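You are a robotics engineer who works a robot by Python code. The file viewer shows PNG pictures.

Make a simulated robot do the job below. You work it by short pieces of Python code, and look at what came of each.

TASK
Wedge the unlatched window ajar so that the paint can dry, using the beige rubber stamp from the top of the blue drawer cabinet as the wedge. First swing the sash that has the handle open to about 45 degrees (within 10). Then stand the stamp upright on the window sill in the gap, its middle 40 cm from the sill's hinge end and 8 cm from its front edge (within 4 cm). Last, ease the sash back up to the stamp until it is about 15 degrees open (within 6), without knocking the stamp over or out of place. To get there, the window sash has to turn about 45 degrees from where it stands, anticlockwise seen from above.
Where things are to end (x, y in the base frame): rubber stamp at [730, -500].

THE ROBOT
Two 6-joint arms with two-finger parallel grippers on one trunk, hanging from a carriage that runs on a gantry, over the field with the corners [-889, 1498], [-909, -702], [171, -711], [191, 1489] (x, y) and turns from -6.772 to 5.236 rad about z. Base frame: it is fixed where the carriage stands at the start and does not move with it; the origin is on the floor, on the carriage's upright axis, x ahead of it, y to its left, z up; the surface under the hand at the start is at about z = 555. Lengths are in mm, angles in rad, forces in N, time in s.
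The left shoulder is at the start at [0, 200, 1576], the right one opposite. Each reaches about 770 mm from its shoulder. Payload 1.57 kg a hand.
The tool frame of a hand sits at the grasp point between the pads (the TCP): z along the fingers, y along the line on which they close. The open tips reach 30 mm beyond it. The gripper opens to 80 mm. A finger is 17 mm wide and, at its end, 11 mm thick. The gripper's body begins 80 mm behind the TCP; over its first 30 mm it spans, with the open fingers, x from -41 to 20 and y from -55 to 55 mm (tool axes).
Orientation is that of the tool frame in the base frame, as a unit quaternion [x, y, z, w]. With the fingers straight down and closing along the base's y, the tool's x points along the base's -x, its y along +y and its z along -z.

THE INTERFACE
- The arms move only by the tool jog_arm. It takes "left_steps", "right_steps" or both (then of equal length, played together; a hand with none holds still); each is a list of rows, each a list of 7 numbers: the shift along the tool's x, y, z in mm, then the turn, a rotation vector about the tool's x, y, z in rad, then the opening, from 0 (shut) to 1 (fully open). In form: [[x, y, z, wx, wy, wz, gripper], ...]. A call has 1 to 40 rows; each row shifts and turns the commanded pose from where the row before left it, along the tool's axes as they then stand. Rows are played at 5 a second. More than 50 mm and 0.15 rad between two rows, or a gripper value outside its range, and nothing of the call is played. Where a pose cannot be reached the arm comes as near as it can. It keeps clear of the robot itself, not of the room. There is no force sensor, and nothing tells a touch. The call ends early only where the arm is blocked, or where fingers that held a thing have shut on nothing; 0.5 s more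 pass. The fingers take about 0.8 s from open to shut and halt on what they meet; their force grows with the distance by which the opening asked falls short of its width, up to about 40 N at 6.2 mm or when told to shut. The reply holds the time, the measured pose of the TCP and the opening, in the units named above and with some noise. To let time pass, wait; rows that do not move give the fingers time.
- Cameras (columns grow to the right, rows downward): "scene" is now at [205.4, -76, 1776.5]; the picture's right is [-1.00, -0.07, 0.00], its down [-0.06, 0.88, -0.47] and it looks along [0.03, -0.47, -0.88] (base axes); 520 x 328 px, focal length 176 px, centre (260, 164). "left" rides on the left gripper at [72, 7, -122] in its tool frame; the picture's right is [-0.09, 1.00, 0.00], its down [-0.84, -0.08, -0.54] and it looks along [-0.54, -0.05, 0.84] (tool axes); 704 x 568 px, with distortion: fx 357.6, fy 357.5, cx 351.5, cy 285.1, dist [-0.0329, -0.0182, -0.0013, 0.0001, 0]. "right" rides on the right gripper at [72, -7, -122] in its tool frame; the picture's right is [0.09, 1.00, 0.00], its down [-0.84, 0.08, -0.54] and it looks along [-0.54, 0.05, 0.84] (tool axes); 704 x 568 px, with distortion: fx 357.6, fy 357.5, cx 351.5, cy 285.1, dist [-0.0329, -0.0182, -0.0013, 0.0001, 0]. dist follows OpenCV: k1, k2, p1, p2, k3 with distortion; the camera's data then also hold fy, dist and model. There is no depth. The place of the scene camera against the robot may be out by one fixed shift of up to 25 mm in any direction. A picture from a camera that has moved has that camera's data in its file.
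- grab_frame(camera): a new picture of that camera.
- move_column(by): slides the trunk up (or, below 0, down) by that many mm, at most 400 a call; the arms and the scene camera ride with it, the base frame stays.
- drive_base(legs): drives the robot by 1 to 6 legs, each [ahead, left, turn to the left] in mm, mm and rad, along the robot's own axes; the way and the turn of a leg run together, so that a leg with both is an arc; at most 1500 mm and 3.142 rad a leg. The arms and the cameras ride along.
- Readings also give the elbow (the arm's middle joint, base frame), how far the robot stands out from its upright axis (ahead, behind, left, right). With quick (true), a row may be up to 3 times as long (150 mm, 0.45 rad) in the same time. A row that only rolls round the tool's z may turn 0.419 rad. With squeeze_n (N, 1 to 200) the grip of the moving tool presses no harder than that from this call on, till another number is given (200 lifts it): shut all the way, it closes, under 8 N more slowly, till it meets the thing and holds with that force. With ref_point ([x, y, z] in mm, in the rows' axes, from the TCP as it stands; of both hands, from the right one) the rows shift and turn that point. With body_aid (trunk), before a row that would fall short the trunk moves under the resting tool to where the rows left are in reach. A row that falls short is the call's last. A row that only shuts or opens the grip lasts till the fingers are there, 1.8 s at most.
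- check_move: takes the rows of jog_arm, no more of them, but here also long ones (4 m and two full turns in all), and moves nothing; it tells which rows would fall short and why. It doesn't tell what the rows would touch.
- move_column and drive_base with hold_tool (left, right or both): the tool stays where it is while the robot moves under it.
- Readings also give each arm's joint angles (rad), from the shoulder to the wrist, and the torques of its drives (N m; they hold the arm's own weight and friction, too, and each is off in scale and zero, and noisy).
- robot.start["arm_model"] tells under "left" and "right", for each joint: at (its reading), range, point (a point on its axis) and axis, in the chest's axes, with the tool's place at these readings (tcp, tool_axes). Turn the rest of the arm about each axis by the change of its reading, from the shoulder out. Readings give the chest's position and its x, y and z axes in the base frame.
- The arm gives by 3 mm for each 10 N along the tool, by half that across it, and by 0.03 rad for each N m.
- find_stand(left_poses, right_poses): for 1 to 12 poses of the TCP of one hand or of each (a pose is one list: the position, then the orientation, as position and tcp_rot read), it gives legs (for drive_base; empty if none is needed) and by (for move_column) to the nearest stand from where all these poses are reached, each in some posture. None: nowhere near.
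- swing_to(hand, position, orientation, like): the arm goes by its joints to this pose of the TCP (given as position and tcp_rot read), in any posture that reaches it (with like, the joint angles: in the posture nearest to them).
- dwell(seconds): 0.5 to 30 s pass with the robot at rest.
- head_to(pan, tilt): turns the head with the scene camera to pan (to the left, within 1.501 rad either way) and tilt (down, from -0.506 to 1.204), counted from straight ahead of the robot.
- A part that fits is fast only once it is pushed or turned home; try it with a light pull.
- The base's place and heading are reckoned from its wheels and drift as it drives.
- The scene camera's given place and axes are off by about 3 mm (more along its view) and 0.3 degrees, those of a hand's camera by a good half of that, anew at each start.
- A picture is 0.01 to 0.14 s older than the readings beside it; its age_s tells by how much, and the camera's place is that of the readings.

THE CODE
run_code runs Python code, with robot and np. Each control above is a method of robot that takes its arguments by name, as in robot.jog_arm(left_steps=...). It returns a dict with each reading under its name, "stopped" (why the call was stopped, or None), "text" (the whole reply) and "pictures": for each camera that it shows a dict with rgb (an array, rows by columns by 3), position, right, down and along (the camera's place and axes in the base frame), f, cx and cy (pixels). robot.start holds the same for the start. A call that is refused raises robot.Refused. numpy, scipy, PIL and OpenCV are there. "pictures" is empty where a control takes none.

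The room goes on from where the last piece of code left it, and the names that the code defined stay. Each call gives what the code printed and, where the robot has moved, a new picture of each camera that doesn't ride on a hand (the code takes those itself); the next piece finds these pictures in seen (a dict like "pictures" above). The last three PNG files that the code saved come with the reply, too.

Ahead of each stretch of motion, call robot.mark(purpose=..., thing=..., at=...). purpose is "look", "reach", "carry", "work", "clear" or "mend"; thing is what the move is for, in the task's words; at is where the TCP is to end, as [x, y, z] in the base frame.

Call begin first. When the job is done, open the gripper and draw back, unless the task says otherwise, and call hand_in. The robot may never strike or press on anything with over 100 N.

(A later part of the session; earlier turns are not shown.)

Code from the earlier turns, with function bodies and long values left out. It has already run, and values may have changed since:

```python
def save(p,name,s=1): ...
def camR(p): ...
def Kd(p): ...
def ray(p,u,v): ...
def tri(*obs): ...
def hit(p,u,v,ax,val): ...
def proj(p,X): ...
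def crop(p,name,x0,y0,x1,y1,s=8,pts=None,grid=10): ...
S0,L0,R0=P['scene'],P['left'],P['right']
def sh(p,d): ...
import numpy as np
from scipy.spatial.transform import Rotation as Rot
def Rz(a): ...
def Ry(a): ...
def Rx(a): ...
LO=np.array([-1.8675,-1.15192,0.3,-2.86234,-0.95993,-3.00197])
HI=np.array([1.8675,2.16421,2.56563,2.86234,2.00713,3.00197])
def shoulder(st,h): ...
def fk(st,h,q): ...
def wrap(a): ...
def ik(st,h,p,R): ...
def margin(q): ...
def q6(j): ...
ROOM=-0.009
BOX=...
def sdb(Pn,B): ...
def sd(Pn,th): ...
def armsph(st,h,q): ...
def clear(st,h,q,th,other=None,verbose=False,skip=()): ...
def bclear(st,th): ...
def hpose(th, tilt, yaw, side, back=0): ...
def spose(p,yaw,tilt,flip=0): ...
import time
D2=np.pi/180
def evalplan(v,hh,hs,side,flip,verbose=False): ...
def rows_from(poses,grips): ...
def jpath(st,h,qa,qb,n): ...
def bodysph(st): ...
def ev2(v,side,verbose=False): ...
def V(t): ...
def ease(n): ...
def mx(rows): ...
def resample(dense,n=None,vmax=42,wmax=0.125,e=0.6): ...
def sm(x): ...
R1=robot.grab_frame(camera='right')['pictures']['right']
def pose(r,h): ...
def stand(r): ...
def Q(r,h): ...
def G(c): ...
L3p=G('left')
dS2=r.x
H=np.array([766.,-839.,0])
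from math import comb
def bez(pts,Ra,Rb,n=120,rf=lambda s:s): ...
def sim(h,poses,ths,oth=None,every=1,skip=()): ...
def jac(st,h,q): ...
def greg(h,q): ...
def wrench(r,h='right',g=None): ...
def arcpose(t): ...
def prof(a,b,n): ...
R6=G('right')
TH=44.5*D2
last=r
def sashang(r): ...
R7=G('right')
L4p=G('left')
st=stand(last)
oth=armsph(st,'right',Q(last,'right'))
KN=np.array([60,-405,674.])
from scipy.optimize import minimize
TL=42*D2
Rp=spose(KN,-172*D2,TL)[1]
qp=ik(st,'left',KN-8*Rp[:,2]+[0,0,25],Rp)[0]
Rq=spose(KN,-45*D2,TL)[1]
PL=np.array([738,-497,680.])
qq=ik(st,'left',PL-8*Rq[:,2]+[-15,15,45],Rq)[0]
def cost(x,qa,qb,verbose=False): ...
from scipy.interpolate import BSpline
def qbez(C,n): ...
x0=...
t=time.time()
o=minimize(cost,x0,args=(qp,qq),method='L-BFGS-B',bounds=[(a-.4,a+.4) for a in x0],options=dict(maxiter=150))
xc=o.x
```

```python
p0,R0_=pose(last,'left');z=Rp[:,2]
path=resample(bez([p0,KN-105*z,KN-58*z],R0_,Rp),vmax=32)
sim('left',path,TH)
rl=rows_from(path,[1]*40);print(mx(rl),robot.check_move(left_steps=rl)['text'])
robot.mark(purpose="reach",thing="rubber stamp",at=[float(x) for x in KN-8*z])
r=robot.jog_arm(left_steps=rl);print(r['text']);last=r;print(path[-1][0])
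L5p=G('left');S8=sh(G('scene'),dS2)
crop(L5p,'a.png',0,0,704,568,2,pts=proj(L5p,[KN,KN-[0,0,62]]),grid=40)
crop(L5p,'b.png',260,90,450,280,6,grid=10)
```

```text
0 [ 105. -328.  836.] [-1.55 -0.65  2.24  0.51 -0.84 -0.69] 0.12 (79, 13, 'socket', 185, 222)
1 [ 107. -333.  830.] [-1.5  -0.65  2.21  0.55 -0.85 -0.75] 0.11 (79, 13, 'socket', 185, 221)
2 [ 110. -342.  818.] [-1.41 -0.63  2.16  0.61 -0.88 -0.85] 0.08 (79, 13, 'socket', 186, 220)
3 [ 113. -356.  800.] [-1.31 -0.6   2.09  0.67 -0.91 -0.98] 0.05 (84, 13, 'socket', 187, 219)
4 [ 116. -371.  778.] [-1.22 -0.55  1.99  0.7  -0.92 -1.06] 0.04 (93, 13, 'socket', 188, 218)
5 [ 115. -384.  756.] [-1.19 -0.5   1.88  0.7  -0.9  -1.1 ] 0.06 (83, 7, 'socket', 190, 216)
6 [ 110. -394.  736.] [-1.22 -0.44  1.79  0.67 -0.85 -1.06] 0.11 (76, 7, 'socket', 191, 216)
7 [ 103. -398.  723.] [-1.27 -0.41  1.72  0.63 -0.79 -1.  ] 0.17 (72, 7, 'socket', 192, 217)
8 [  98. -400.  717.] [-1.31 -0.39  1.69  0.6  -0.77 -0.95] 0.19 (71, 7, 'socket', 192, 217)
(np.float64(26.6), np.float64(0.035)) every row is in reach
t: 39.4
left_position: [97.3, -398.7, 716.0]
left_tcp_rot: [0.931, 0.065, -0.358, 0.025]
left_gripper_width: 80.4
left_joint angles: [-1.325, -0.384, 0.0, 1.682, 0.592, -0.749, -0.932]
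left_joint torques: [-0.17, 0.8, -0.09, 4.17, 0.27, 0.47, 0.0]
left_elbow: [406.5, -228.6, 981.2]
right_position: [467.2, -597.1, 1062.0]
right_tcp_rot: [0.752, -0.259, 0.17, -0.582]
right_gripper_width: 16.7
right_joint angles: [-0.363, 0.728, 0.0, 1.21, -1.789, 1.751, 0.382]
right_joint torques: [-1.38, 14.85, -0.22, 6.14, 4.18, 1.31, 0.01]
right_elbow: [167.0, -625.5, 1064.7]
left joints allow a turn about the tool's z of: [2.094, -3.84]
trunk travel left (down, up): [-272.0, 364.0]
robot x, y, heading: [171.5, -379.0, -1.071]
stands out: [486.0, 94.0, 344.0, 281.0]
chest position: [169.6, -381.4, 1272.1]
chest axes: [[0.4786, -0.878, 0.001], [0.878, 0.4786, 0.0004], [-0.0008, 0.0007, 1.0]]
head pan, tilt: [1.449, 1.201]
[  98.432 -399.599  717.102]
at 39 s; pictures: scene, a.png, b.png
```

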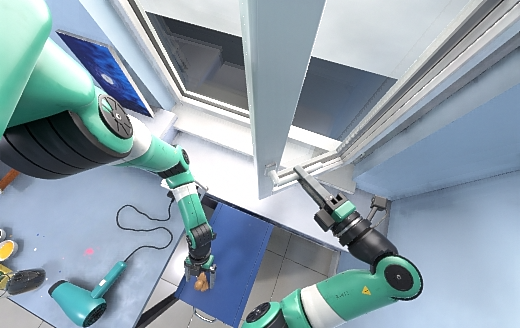

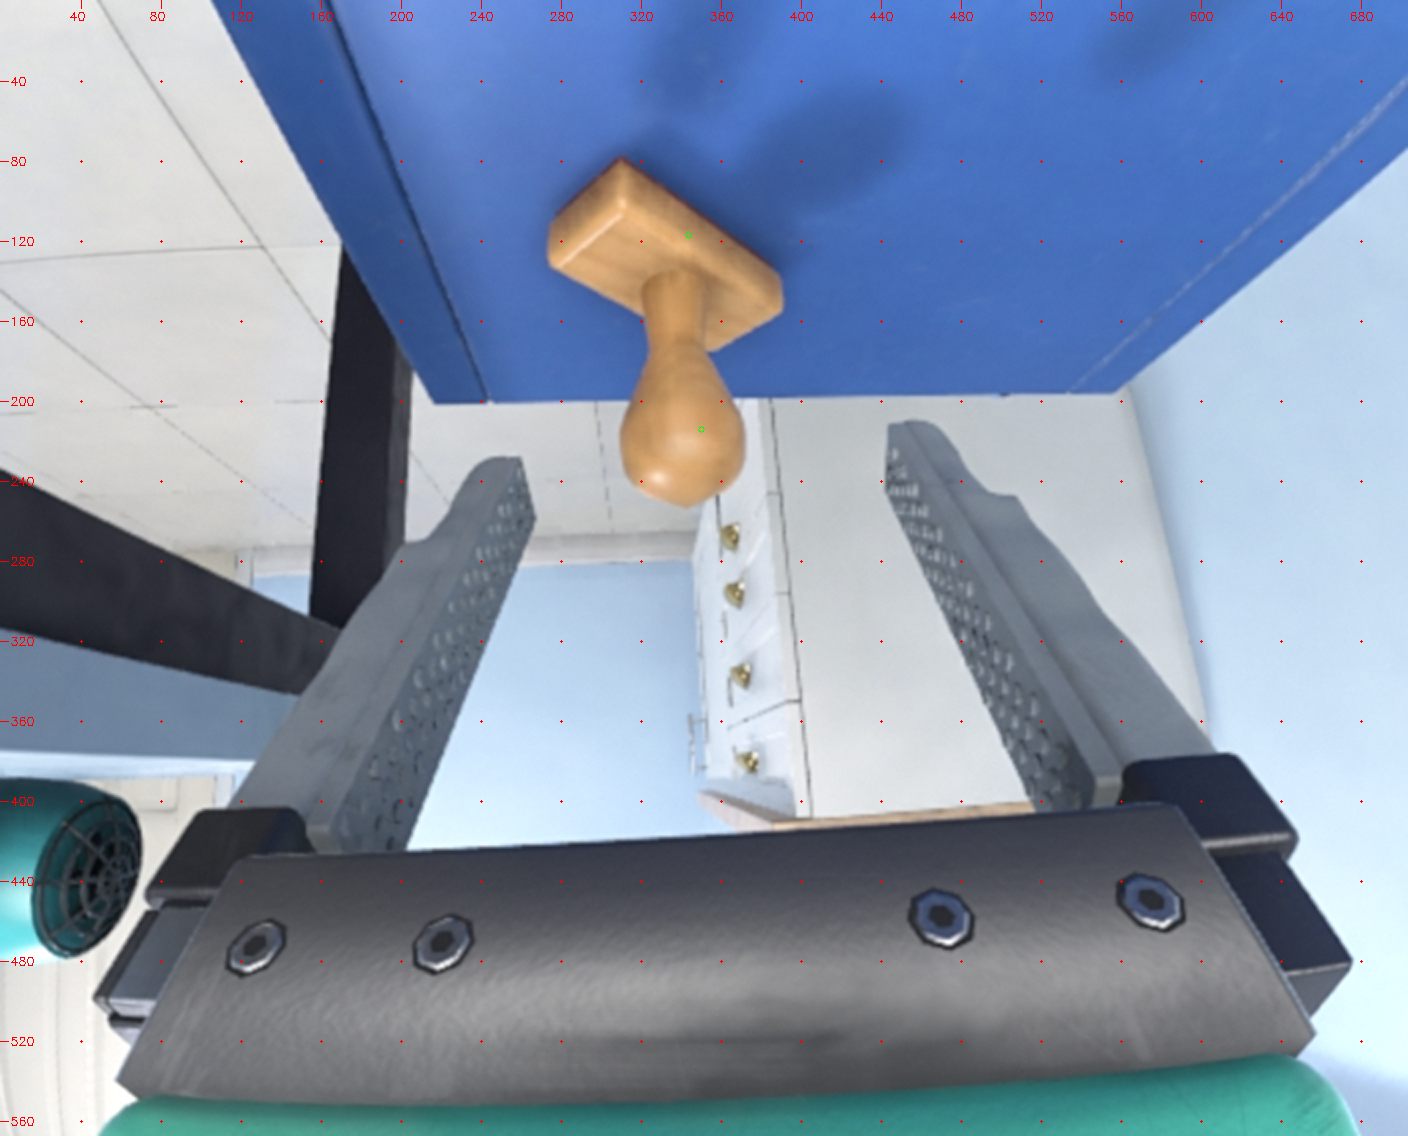

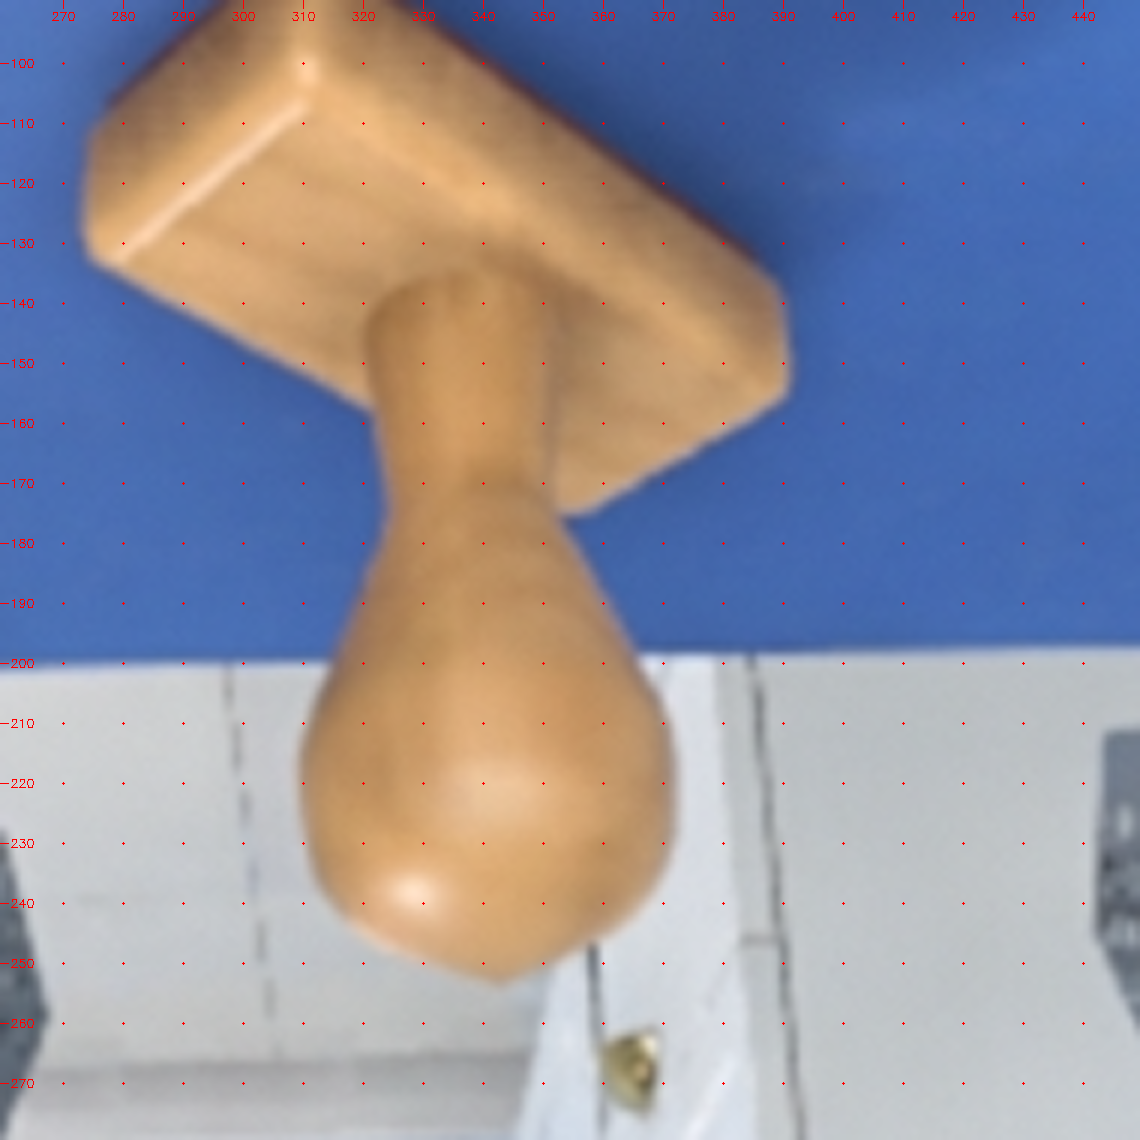

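```python
K1,e=tri((L5p,341,221),(L4p,457.5,-1));print('knob',K1,e)
print('base near corner bottom',tri((L5p,310,78),(R7,657,526)),tri((L5p,389.5,136),(R7,681,564)))
print('base top corner',tri((L5p,274,132),(R7,638,535.5)),tri((L5p,311,103),(R7,651.5,529.5)))
print('cab',tri((L5p,216,202),(L3p,317,39)),tri((L5p,557,196),(L3p,638,27)),tri((L5p,244,201),(L3p,342,37.5)))
print('cab rear',tri((R7,600,322),(R0,429,149.5)))
print('dia',63/357.6*np.linalg.norm(K1-L5p['position']))
for zz in (615,618,621): 
    c=[hit(L5p,*uv,2,zz) for uv in [(275,109),(310,77.5),(390,136)]];print(c,(c[0]+c[2])/2)
print(hit(L5p,343,253,0,K1[0]))
p,R=pose(last,'left');print(R.T@(K1-p), proj(L5p,[p+R@[8.5,40,30],p+R@[8.5,-40,30],p+R@[-8.5,40,30],p+R@[-8.5,-40,30]]))
```

```text
knob [  74.54  -398.083  684.196] [0.9, 0.9]
base near corner bottom (array([  94.279, -386.47 ,  620.3  ]), [1.2, 1.2]) (array([  58.322, -430.848,  624.728]), [0.7, 0.7])
base top corner (array([  73.892, -366.786,  633.944]), [0.8, 0.8]) (array([  93.112, -386.675,  632.71 ]), [0.3, 0.3])
cab (array([ -14.482, -311.407,  623.121]), [1.0, 1.0]) (array([ -15.644, -583.798,  623.56 ]), [1.0, 1.0]) (array([ -16.54 , -331.736,  621.839]), [0.9, 0.9])
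cab rear (array([ 373.26 , -314.228,  616.972]), [1.0, 1.0])
dia 30.858486535985854
[array([  69.968, -367.02 ,  615.   ]), array([  91.093, -386.695,  615.   ]), array([  46.991, -434.307,  615.   ])] [  58.48  -400.664  615.   ]
[array([  73.329, -367.449,  618.   ]), array([  94.017, -386.716,  618.   ]), array([  50.829, -433.342,  618.   ])] [  62.079 -400.395  618.   ]
[array([  76.691, -367.877,  621.   ]), array([  96.94 , -386.737,  621.   ]), array([  54.666, -432.376,  621.   ])] [  65.678 -400.127  621.   ]
[  74.54  -398.883  701.132]
[ 4.64  -3.774 38.654] [[434.439 211.138]
 [259.93  226.484]
 [433.312 244.933]
 [267.903 258.732]]
at 39 s; pictures: none, as the robot has not moved
```

```python
KN=hit(L5p,341,221,0,66.5);print(KN,hit(L5p,343,253,0,66.5),63/357.6*np.linalg.norm(KN-L5p['position']))
p,R=pose(last,'left');d=R.T@(KN-[0,0,1]-p)+[0,-1.5,-6];print(d)
rl=[[*map(float,d*f),0,0,0,g] for f,g in [(np.array([.35,.4,.27]),.95),(np.array([.35,.4,.35]),.85),(np.array([.3,.2,.25]),.75),(np.array([0,0,.13]),.65),(0,0)]]
print(robot.check_move(left_steps=rl)['text'])
r=robot.jog_arm(left_steps=rl,squeeze_n=20);print(r['text']);last=r
L6p=G('left');crop(L6p,'a.png',0,0,704,568,2,pts=proj(L6p,[KN]),grid=40)
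pPick,RPick=pose(last,'left')
```

```text
[  66.5   -399.425  680.888] [  66.5   -399.454  698.14 ] 32.399414897687315
[ 1.477 -5.062 41.312]
every row is in reach
t: 41.9
left_position: [69.3, -398.5, 686.6]
left_tcp_rot: [0.932, 0.065, -0.357, 0.026]
left_gripper_width: 30.1
left_joint angles: [-1.452, -0.274, 0.0, 1.463, 0.579, -0.592, -0.864]
left_joint torques: [-0.15, 1.07, -0.15, 4.05, 0.16, 0.47, 0.0]
left_elbow: [383.7, -259.7, 969.3]
right_position: [467.2, -597.2, 1062.0]
right_tcp_rot: [0.752, -0.259, 0.17, -0.582]
right_gripper_width: 16.7
right_joint angles: [-0.363, 0.728, 0.0, 1.208, -1.789, 1.751, 0.382]
right_joint torques: [-1.58, 14.77, 0.19, 6.12, 4.18, 1.33, -0.02]
right_elbow: [167.0, -625.5, 1064.7]
left joints allow a turn about the tool's z of: [2.094, -3.84]
trunk travel left (down, up): [-272.0, 364.0]
robot x, y, heading: [171.5, -379.0, -1.071]
stands out: [486.0, 94.0, 312.0, 281.0]
chest position: [169.6, -381.3, 1272.1]
chest axes: [[0.4786, -0.878, 0.001], [0.878, 0.4786, 0.0004], [-0.0008, 0.0006, 1.0]]
head pan, tilt: [1.449, 1.201]
at 42 s; pictures: scene, a.png
```

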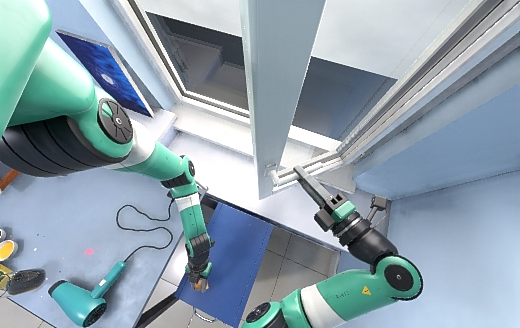

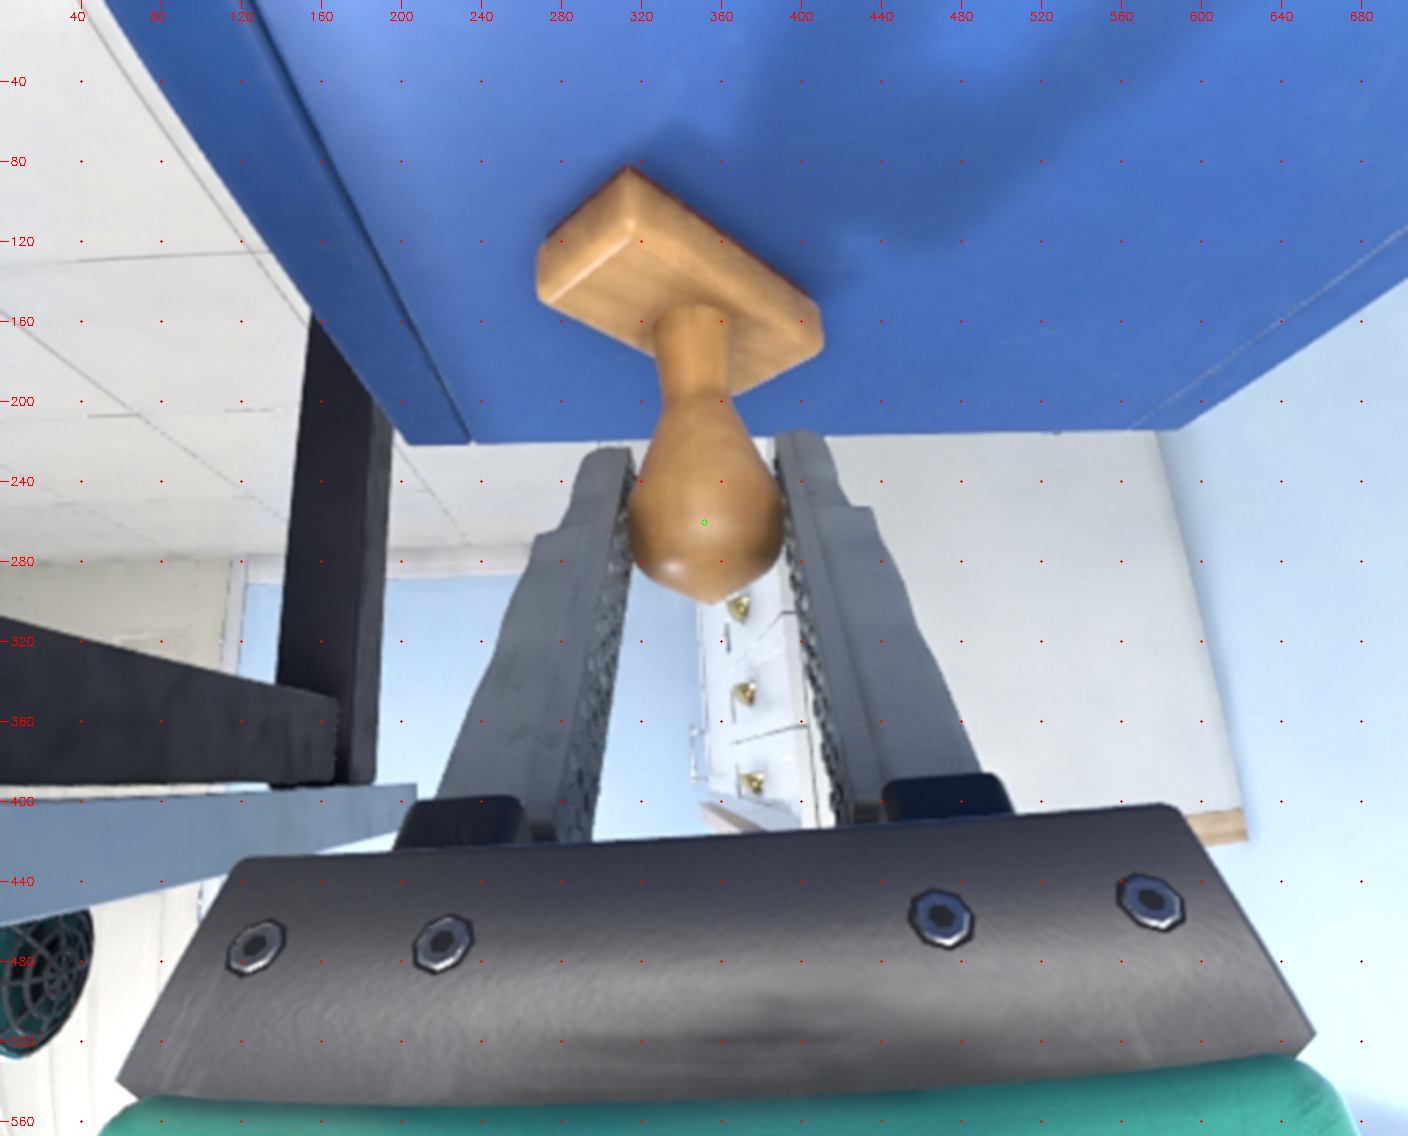

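```python
ln=np.array([[656+0.009*(y+500),y,617] for y in np.arange(-900,120,50)])
crop(R1,'a.png',560,200,704,340,7,pts=proj(R1,ln[12:]))
crop(R6,'b.png',470,250,704,390,5,pts=proj(R6,ln[8:]))
crop(R7,'c.png',480,40,704,200,5,pts=proj(R7,ln[8:]))
print(tri((L5p,310,77.5),(L6p,313.5,81.5),(R7,657,526)),tri((L5p,343,253),(L6p,355,302)),tri((L5p,216,202),(L6p,204,222),(L3p,317,39)))
```

```text
(array([  94.712, -386.567,  619.754]), [0.7, 1.2, 1.9]) (array([  66.628, -399.523,  698.17 ]), [0.1, 0.1]) (array([ -16.362, -311.258,  621.571]), [1.1, 0.6, 1.0])
at 42 s; pictures: a.png, b.png, c.png
```

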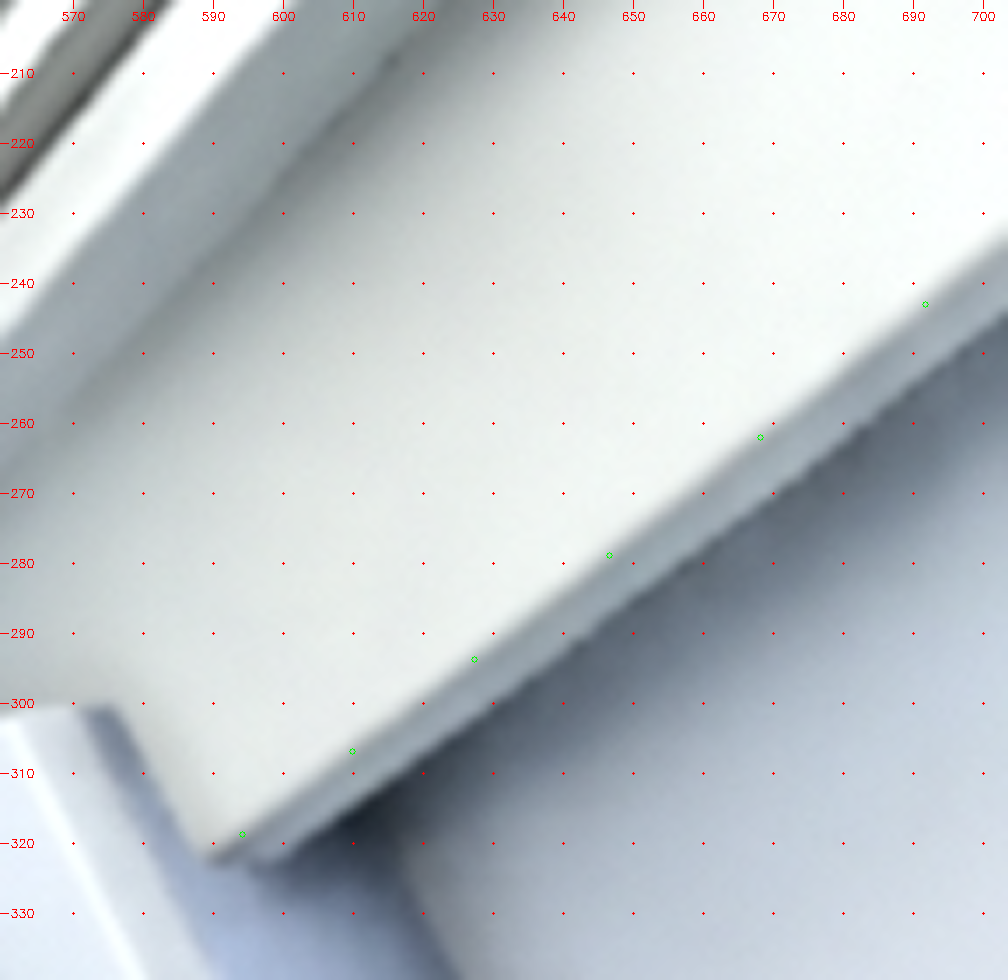

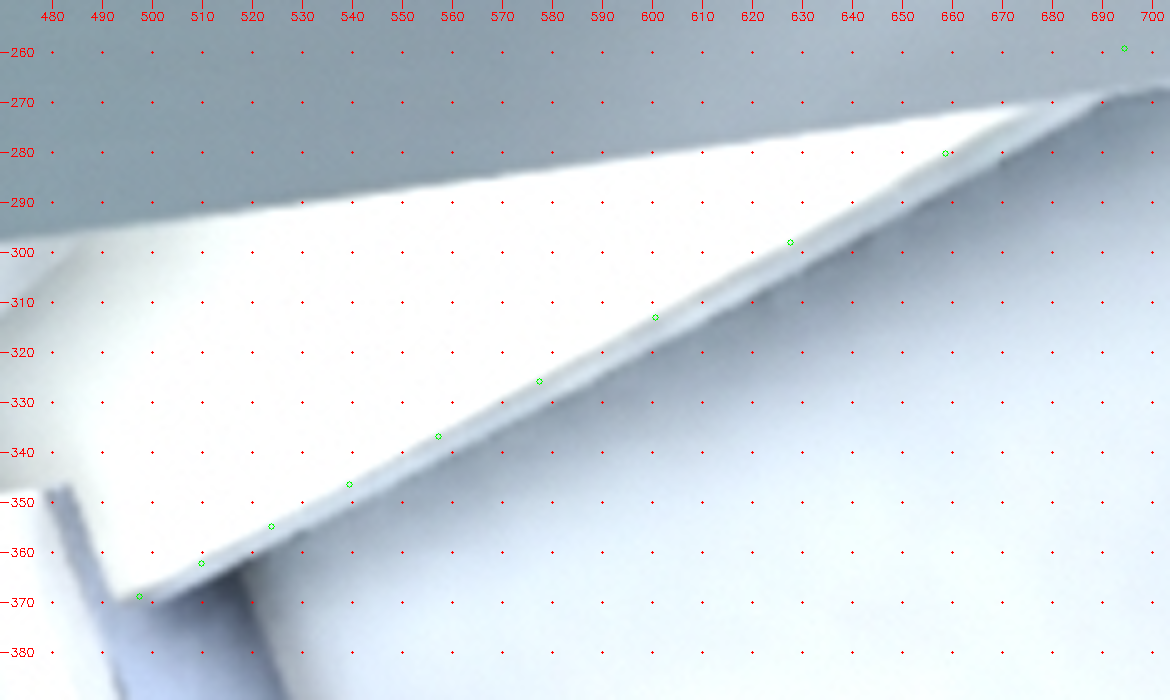

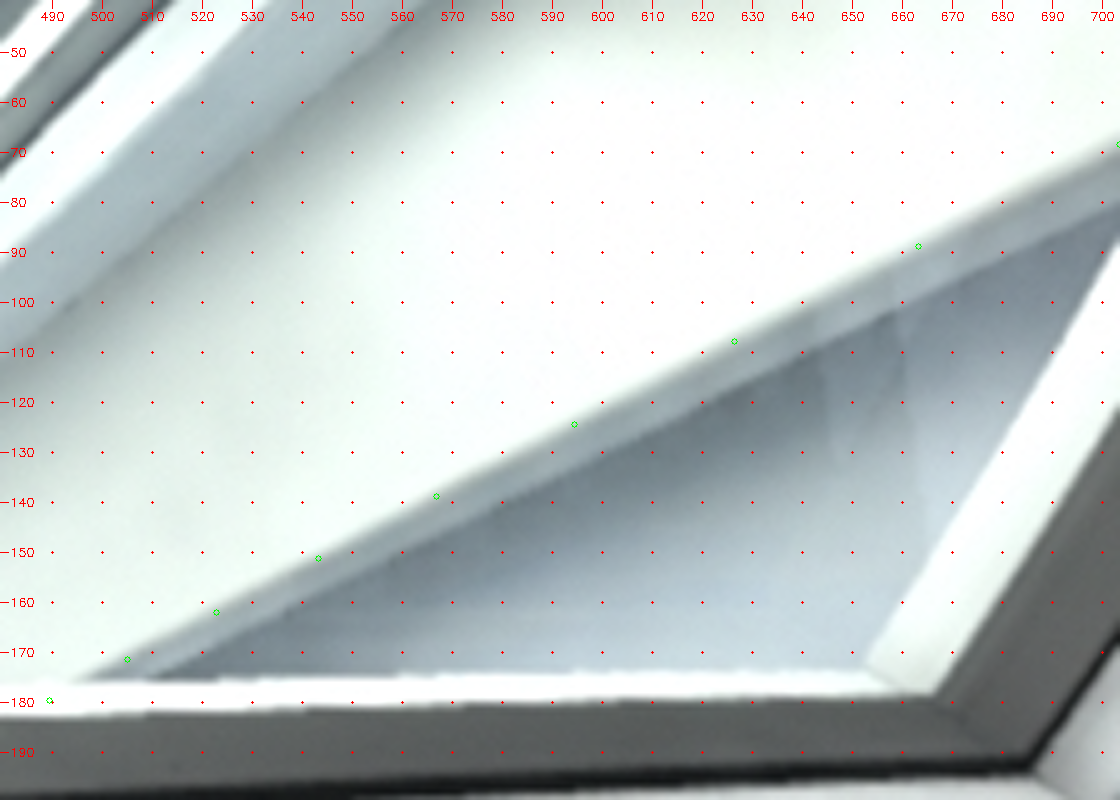

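```python
st=stand(last);p0,R0_=pose(last,'left');q0=ik(st,'left',p0,R0_)[0]
q1_=ik(st,'left',p0+[3,0,32],R0_)[0]
qe=ik(st,'left',np.array([718,-478,735.]),Rq)[0]
C=np.vstack([q0,q1_,xc.reshape(-1,6),qe])
def cost2(x): return cost(np.r_[q1_,x],q0,qe)
o=minimize(cost2,xc,method='L-BFGS-B',bounds=[(a-.3,a+.3) for a in xc],options=dict(maxiter=100));print(o.fun)
C=np.vstack([q0,q1_,o.x.reshape(-1,6),qe]);Ccarry=C
cost(np.r_[q1_,o.x],q0,qe,True)
path=resample([fk(st,'left',q)[3:] for q in qbez(C,300)],vmax=38,wmax=.12)
rl=rows_from(path,[0]*60);print(len(rl),mx(rl),path[0][0]-p0)
sim('left',path,TH,every=2)
print(robot.check_move(left_steps=rl)['text'])
```

```text
1187.6707543541727
[  69. -398.  687.] [-1.44 -0.27  1.47  0.58 -0.6  -0.87] 0 (64, 7, 'socket', 194, 231) 24.0
[  76. -403.  705.] [-1.42 -0.32  1.58  0.53 -0.66 -0.81] 0 (68, 7, 'socket', 193, 221) 42.0
[  93. -414.  723.] [-1.35 -0.38  1.71  0.49 -0.71 -0.74] 0 (73, 7, 'socket', 193, 213) 60.0
[ 117. -427.  743.] [-1.26 -0.45  1.84  0.45 -0.75 -0.68] 1 (81, 7, 'socket', 191, 209) 80.0
[ 145. -439.  763.] [-1.17 -0.53  1.96  0.41 -0.77 -0.62] 1 (91, 7, 'socket', 189, 200) 100.0
[ 171. -446.  783.] [-1.07 -0.6   2.07  0.38 -0.79 -0.56] 1 (86, 13, 'socket', 187, 197) 120.0
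[ 193. -450.  801.] [-0.99 -0.67  2.17  0.35 -0.8  -0.52] 2 (77, 13, 'socket', 184, 194) 138.0
[ 213. -452.  816.] [-0.93 -0.72  2.24  0.32 -0.81 -0.48] 2 (72, 13, 'socket', 181, 195) 153.0
[ 233. -453.  828.] [-0.85 -0.77  2.31  0.3  -0.81 -0.45] 2 (68, 13, 'socket', 178, 199) 164.0
[ 257. -453.  836.] [-0.75 -0.82  2.35  0.27 -0.81 -0.4 ] 2 (65, 13, 'socket', 175, 209) 140.0
[ 287. -450.  840.] [-0.61 -0.87  2.39  0.25 -0.81 -0.33] 1 (60, 13, 'socket', 172, 214) 111.0
[ 324. -441.  840.] [-0.41 -0.92  2.42  0.21 -0.81 -0.24] 4 (54, 13, 'socket', 167, 224) 78.0
[ 361. -423.  838.] [-0.17 -0.97  2.43  0.18 -0.81 -0.12] 7 (51, 13, 'socket', 162, 239) 55.0
[ 393. -398.  835.] [ 0.09 -1.01  2.44  0.14 -0.81  0.  ] 10 (50, 13, 'socket', 156, 239) 50.0
[ 419. -374.  832.] [ 0.35 -1.02  2.44  0.1  -0.81  0.11] 12 (52, 13, 'socket', 153, 239) 49.0
[ 445. -355.  830.] [ 0.57 -1.    2.43  0.08 -0.81  0.18] 13 (54, 13, 'socket', 153, 227) 52.0
[ 481. -344.  832.] [ 0.73 -0.93  2.41  0.06 -0.81  0.19] 11 (55, 13, 'socket', 158, 216) 58.0
[ 530. -343.  838.] [ 0.82 -0.8   2.36  0.06 -0.81  0.13] 9 (54, 13, 'socket', 167, 220) 72.0
[ 587. -355.  840.] [ 0.85 -0.63  2.27  0.09 -0.81  0.01] 8 (54, 11, 'sash', 177, 232) 100.0
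[ 645. -384.  828.] [ 0.83 -0.42  2.09  0.15 -0.81 -0.17] 8 (68, 11, 'sash', 187, 239) 106.0
[ 695. -428.  794.] [ 0.8  -0.19  1.8   0.27 -0.8  -0.4 ] 7 (76, 9, 'sash', 192, 239) 68.0
[ 718. -478.  735.] [ 0.76  0.07  1.35  0.44 -0.79 -0.69] 0 (67, 7, 'sash', 193, 239) 74.0
36 (np.float64(37.3), np.float64(0.118)) [0. 0. 0.]
0 [  69. -398.  687.] [-1.44 -0.27  1.47  0.58 -0.6  -0.87] 0.36 (64, 7, 'socket', 194, 231)
2 [  83. -408.  713.] [-1.39 -0.34  1.64  0.51 -0.69 -0.78] 0.27 (70, 7, 'socket', 193, 217)
4 [ 129. -433.  752.] [-1.22 -0.49  1.89  0.43 -0.76 -0.65] 0.2 (85, 7, 'socket', 190, 205)
6 [ 180. -448.  790.] [-1.04 -0.63  2.11  0.37 -0.79 -0.54] 0.17 (82, 13, 'socket', 185, 196)
8 [ 230. -452.  826.] [-0.86 -0.77  2.3   0.3  -0.81 -0.45] 0.15 (69, 13, 'socket', 179, 198)
10 [ 271. -452.  838.] [-0.69 -0.84  2.37  0.26 -0.81 -0.37] 0.15 (63, 13, 'socket', 174, 212)
12 [ 305. -447.  841.] [-0.51 -0.9   2.4   0.23 -0.81 -0.28] 0.15 (57, 13, 'socket', 169, 218)
14 [ 335. -437.  840.] [-0.34 -0.94  2.42  0.2  -0.81 -0.2 ] 0.14 (53, 13, 'socket', 165, 228)
16 [ 361. -423.  838.] [-0.17 -0.97  2.43  0.18 -0.81 -0.12] 0.13 (51, 13, 'socket', 162, 239)
18 [ 383. -407.  836.] [-0.   -1.    2.44  0.15 -0.81 -0.04] 0.13 (50, 13, 'socket', 158, 239)
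20 [ 402. -390.  834.] [ 0.17 -1.02  2.44  0.13 -0.81  0.04] 0.12 (51, 13, 'socket', 155, 239)
22 [ 419. -373.  832.] [ 0.35 -1.02  2.44  0.1  -0.81  0.11] 0.13 (52, 13, 'socket', 153, 239)
24 [ 441. -357.  830.] [ 0.54 -1.01  2.43  0.08 -0.81  0.17] 0.14 (54, 13, 'socket', 153, 230)
26 [ 488. -343.  833.] [ 0.75 -0.91  2.4   0.06 -0.81  0.18] 0.15 (55, 13, 'socket', 159, 216)
28 [ 562. -348.  840.] [ 0.84 -0.71  2.32  0.07 -0.81  0.07] 0.15 (53, 13, 'socket', 173, 227)
30 [ 630. -375.  833.] [ 0.84 -0.48  2.15  0.13 -0.81 -0.11] 0.15 (62, 11, 'sash', 184, 239)
32 [ 685. -417.  805.] [ 0.81 -0.24  1.88  0.24 -0.8  -0.34] 0.16 (74, 9, 'sash', 191, 239)
34 [ 714. -460.  760.] [ 0.77 -0.03  1.53  0.37 -0.79 -0.58] 0.16 (73, 8, 'sash', 193, 239)
36 [ 718. -478.  735.] [ 0.76  0.07  1.35  0.44 -0.79 -0.69] 0.17 (67, 7, 'sash', 193, 239)
every row is in reach
at 42 s; pictures: scene
```

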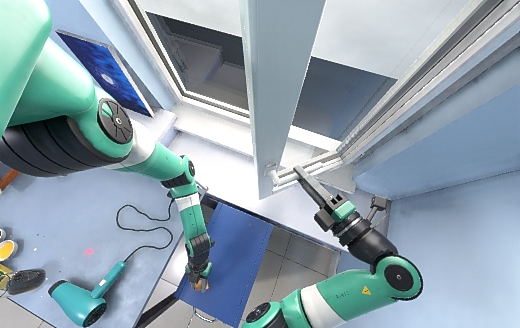

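```python
robot.mark(purpose="carry",thing="rubber stamp",at=[735.,-497.,686.])
r=robot.jog_arm(left_steps=rl);print(r['text']);last=r;print(path[-1][0],Rot.from_matrix(Rq).as_quat(),sashang(r))
L7p=G('left');S9=sh(G('scene'),dS2)
def sp(t,l,z,th=None): return H+Rz((sashang(last)[0]*D2 if th is None else th)+ROOM)@np.array([t,l,z])
crop(L7p,'a.png',0,0,704,568,2,pts=np.vstack([proj(L7p,ln[:10]),proj(L7p,[sp(70,20,z) for z in (660,700,740,780)])]),grid=40);save(S9,'b.png',3)
```

```text
t: 50.5
left_position: [718.9, -478.4, 732.2]
left_tcp_rot: [0.358, 0.863, -0.135, 0.33]
left_gripper_width: 29.6
left_joint angles: [0.756, 0.066, 0.0, 1.332, 0.442, -0.773, -0.688]
left_joint torques: [0.26, 5.74, 0.04, 4.48, 0.37, 0.55, -0.08]
left_elbow: [395.0, -301.9, 974.5]
right_position: [466.9, -597.3, 1062.0]
right_tcp_rot: [0.751, -0.26, 0.171, -0.582]
right_gripper_width: 16.7
right_joint angles: [-0.361, 0.723, 0.0, 1.215, -1.789, 1.747, 0.382]
right_joint torques: [-1.7, 14.71, -0.22, 6.06, 4.09, 1.21, 0.01]
right_elbow: [164.2, -623.5, 1066.5]
left joints allow a turn about the tool's z of: [2.269, -3.665]
trunk travel left (down, up): [-272.0, 364.0]
robot x, y, heading: [171.5, -379.0, -1.071]
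stands out: [484.0, 94.0, 467.0, 281.0]
chest position: [169.4, -381.3, 1272.5]
chest axes: [[0.4786, -0.878, 0.0008], [0.878, 0.4786, 0.0003], [-0.0007, 0.0006, 1.0]]
head pan, tilt: [1.449, 1.201]
[ 718. -478.  735.] [ 0.357  0.863 -0.137  0.331] (np.float64(44.47725573825309), np.float64(-3.7073024213357257))
at 50 s; pictures: scene, a.png, b.png
```

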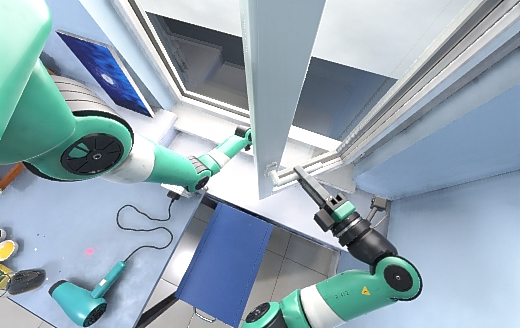

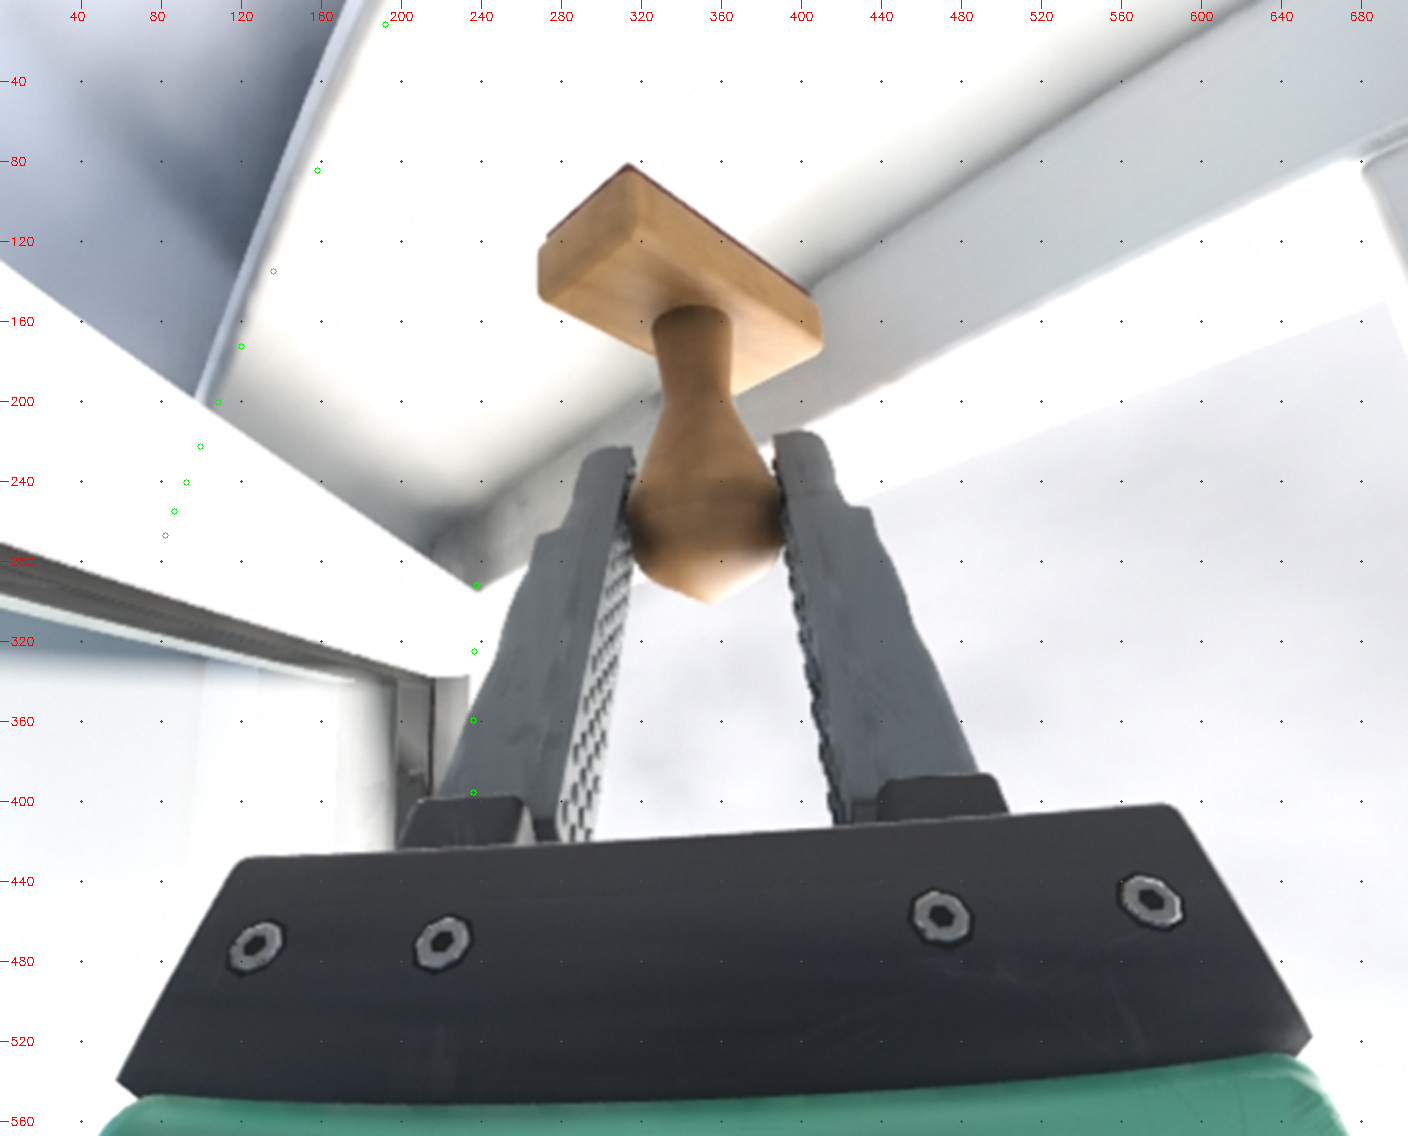

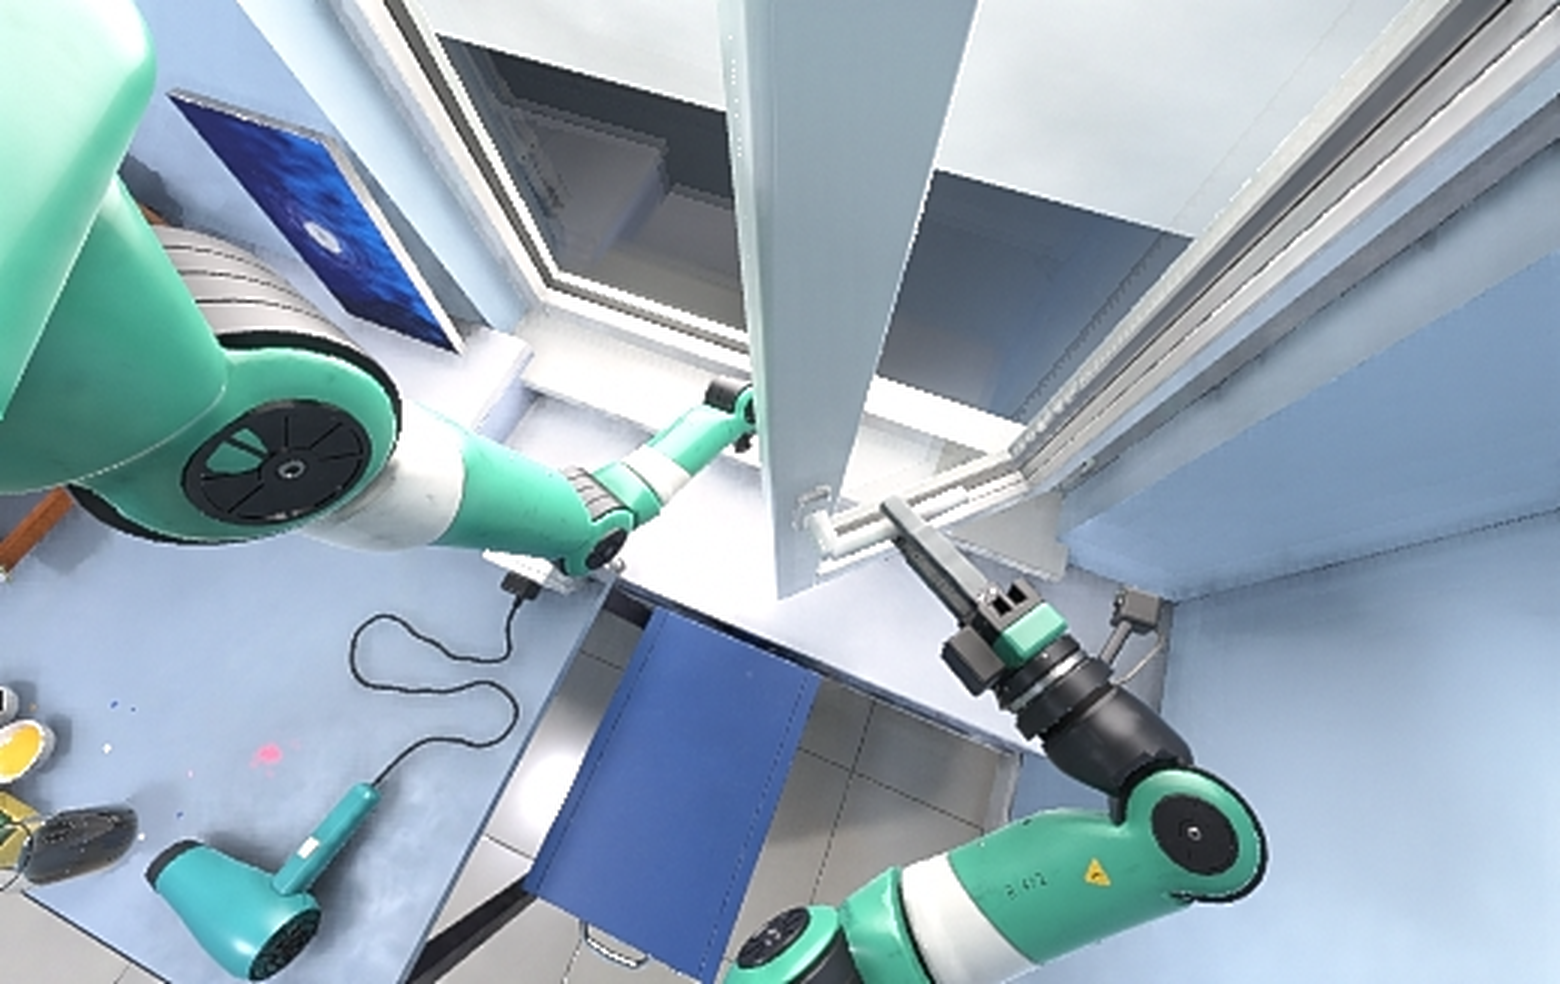

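```python
def line_fit(obs,dirv):
    dirv=np.array(dirv,float);dirv/=np.linalg.norm(dirv);Aa=[];b=[]
    for ob in obs:
        o,d=ray(*ob);n=np.cross(d,dirv);n/=np.linalg.norm(n);Aa.append(n);b.append(n@o)
    Aa.append(dirv);b.append(dirv@[730,-500,620]);X=np.linalg.lstsq(np.array(Aa),np.array(b),rcond=None)[0]
    return X,(np.array(Aa)@X-b)[:-1].round(1)
def enh(p,lo,hi):
    q=dict(p);q['rgb']=np.clip((p['rgb'].astype(float)-lo)/(hi-lo)*255,0,255);return q
crop(L7p,'a.png',80,0,260,350,4,grid=20)
crop(enh(L7p,100,255),'b.png',400,0,704,180,4,grid=20)
crop(enh(R7,100,255),'c.png',440,0,704,140,5,grid=20)
```

```text
at 50 s; pictures: a.png, b.png, c.png
```

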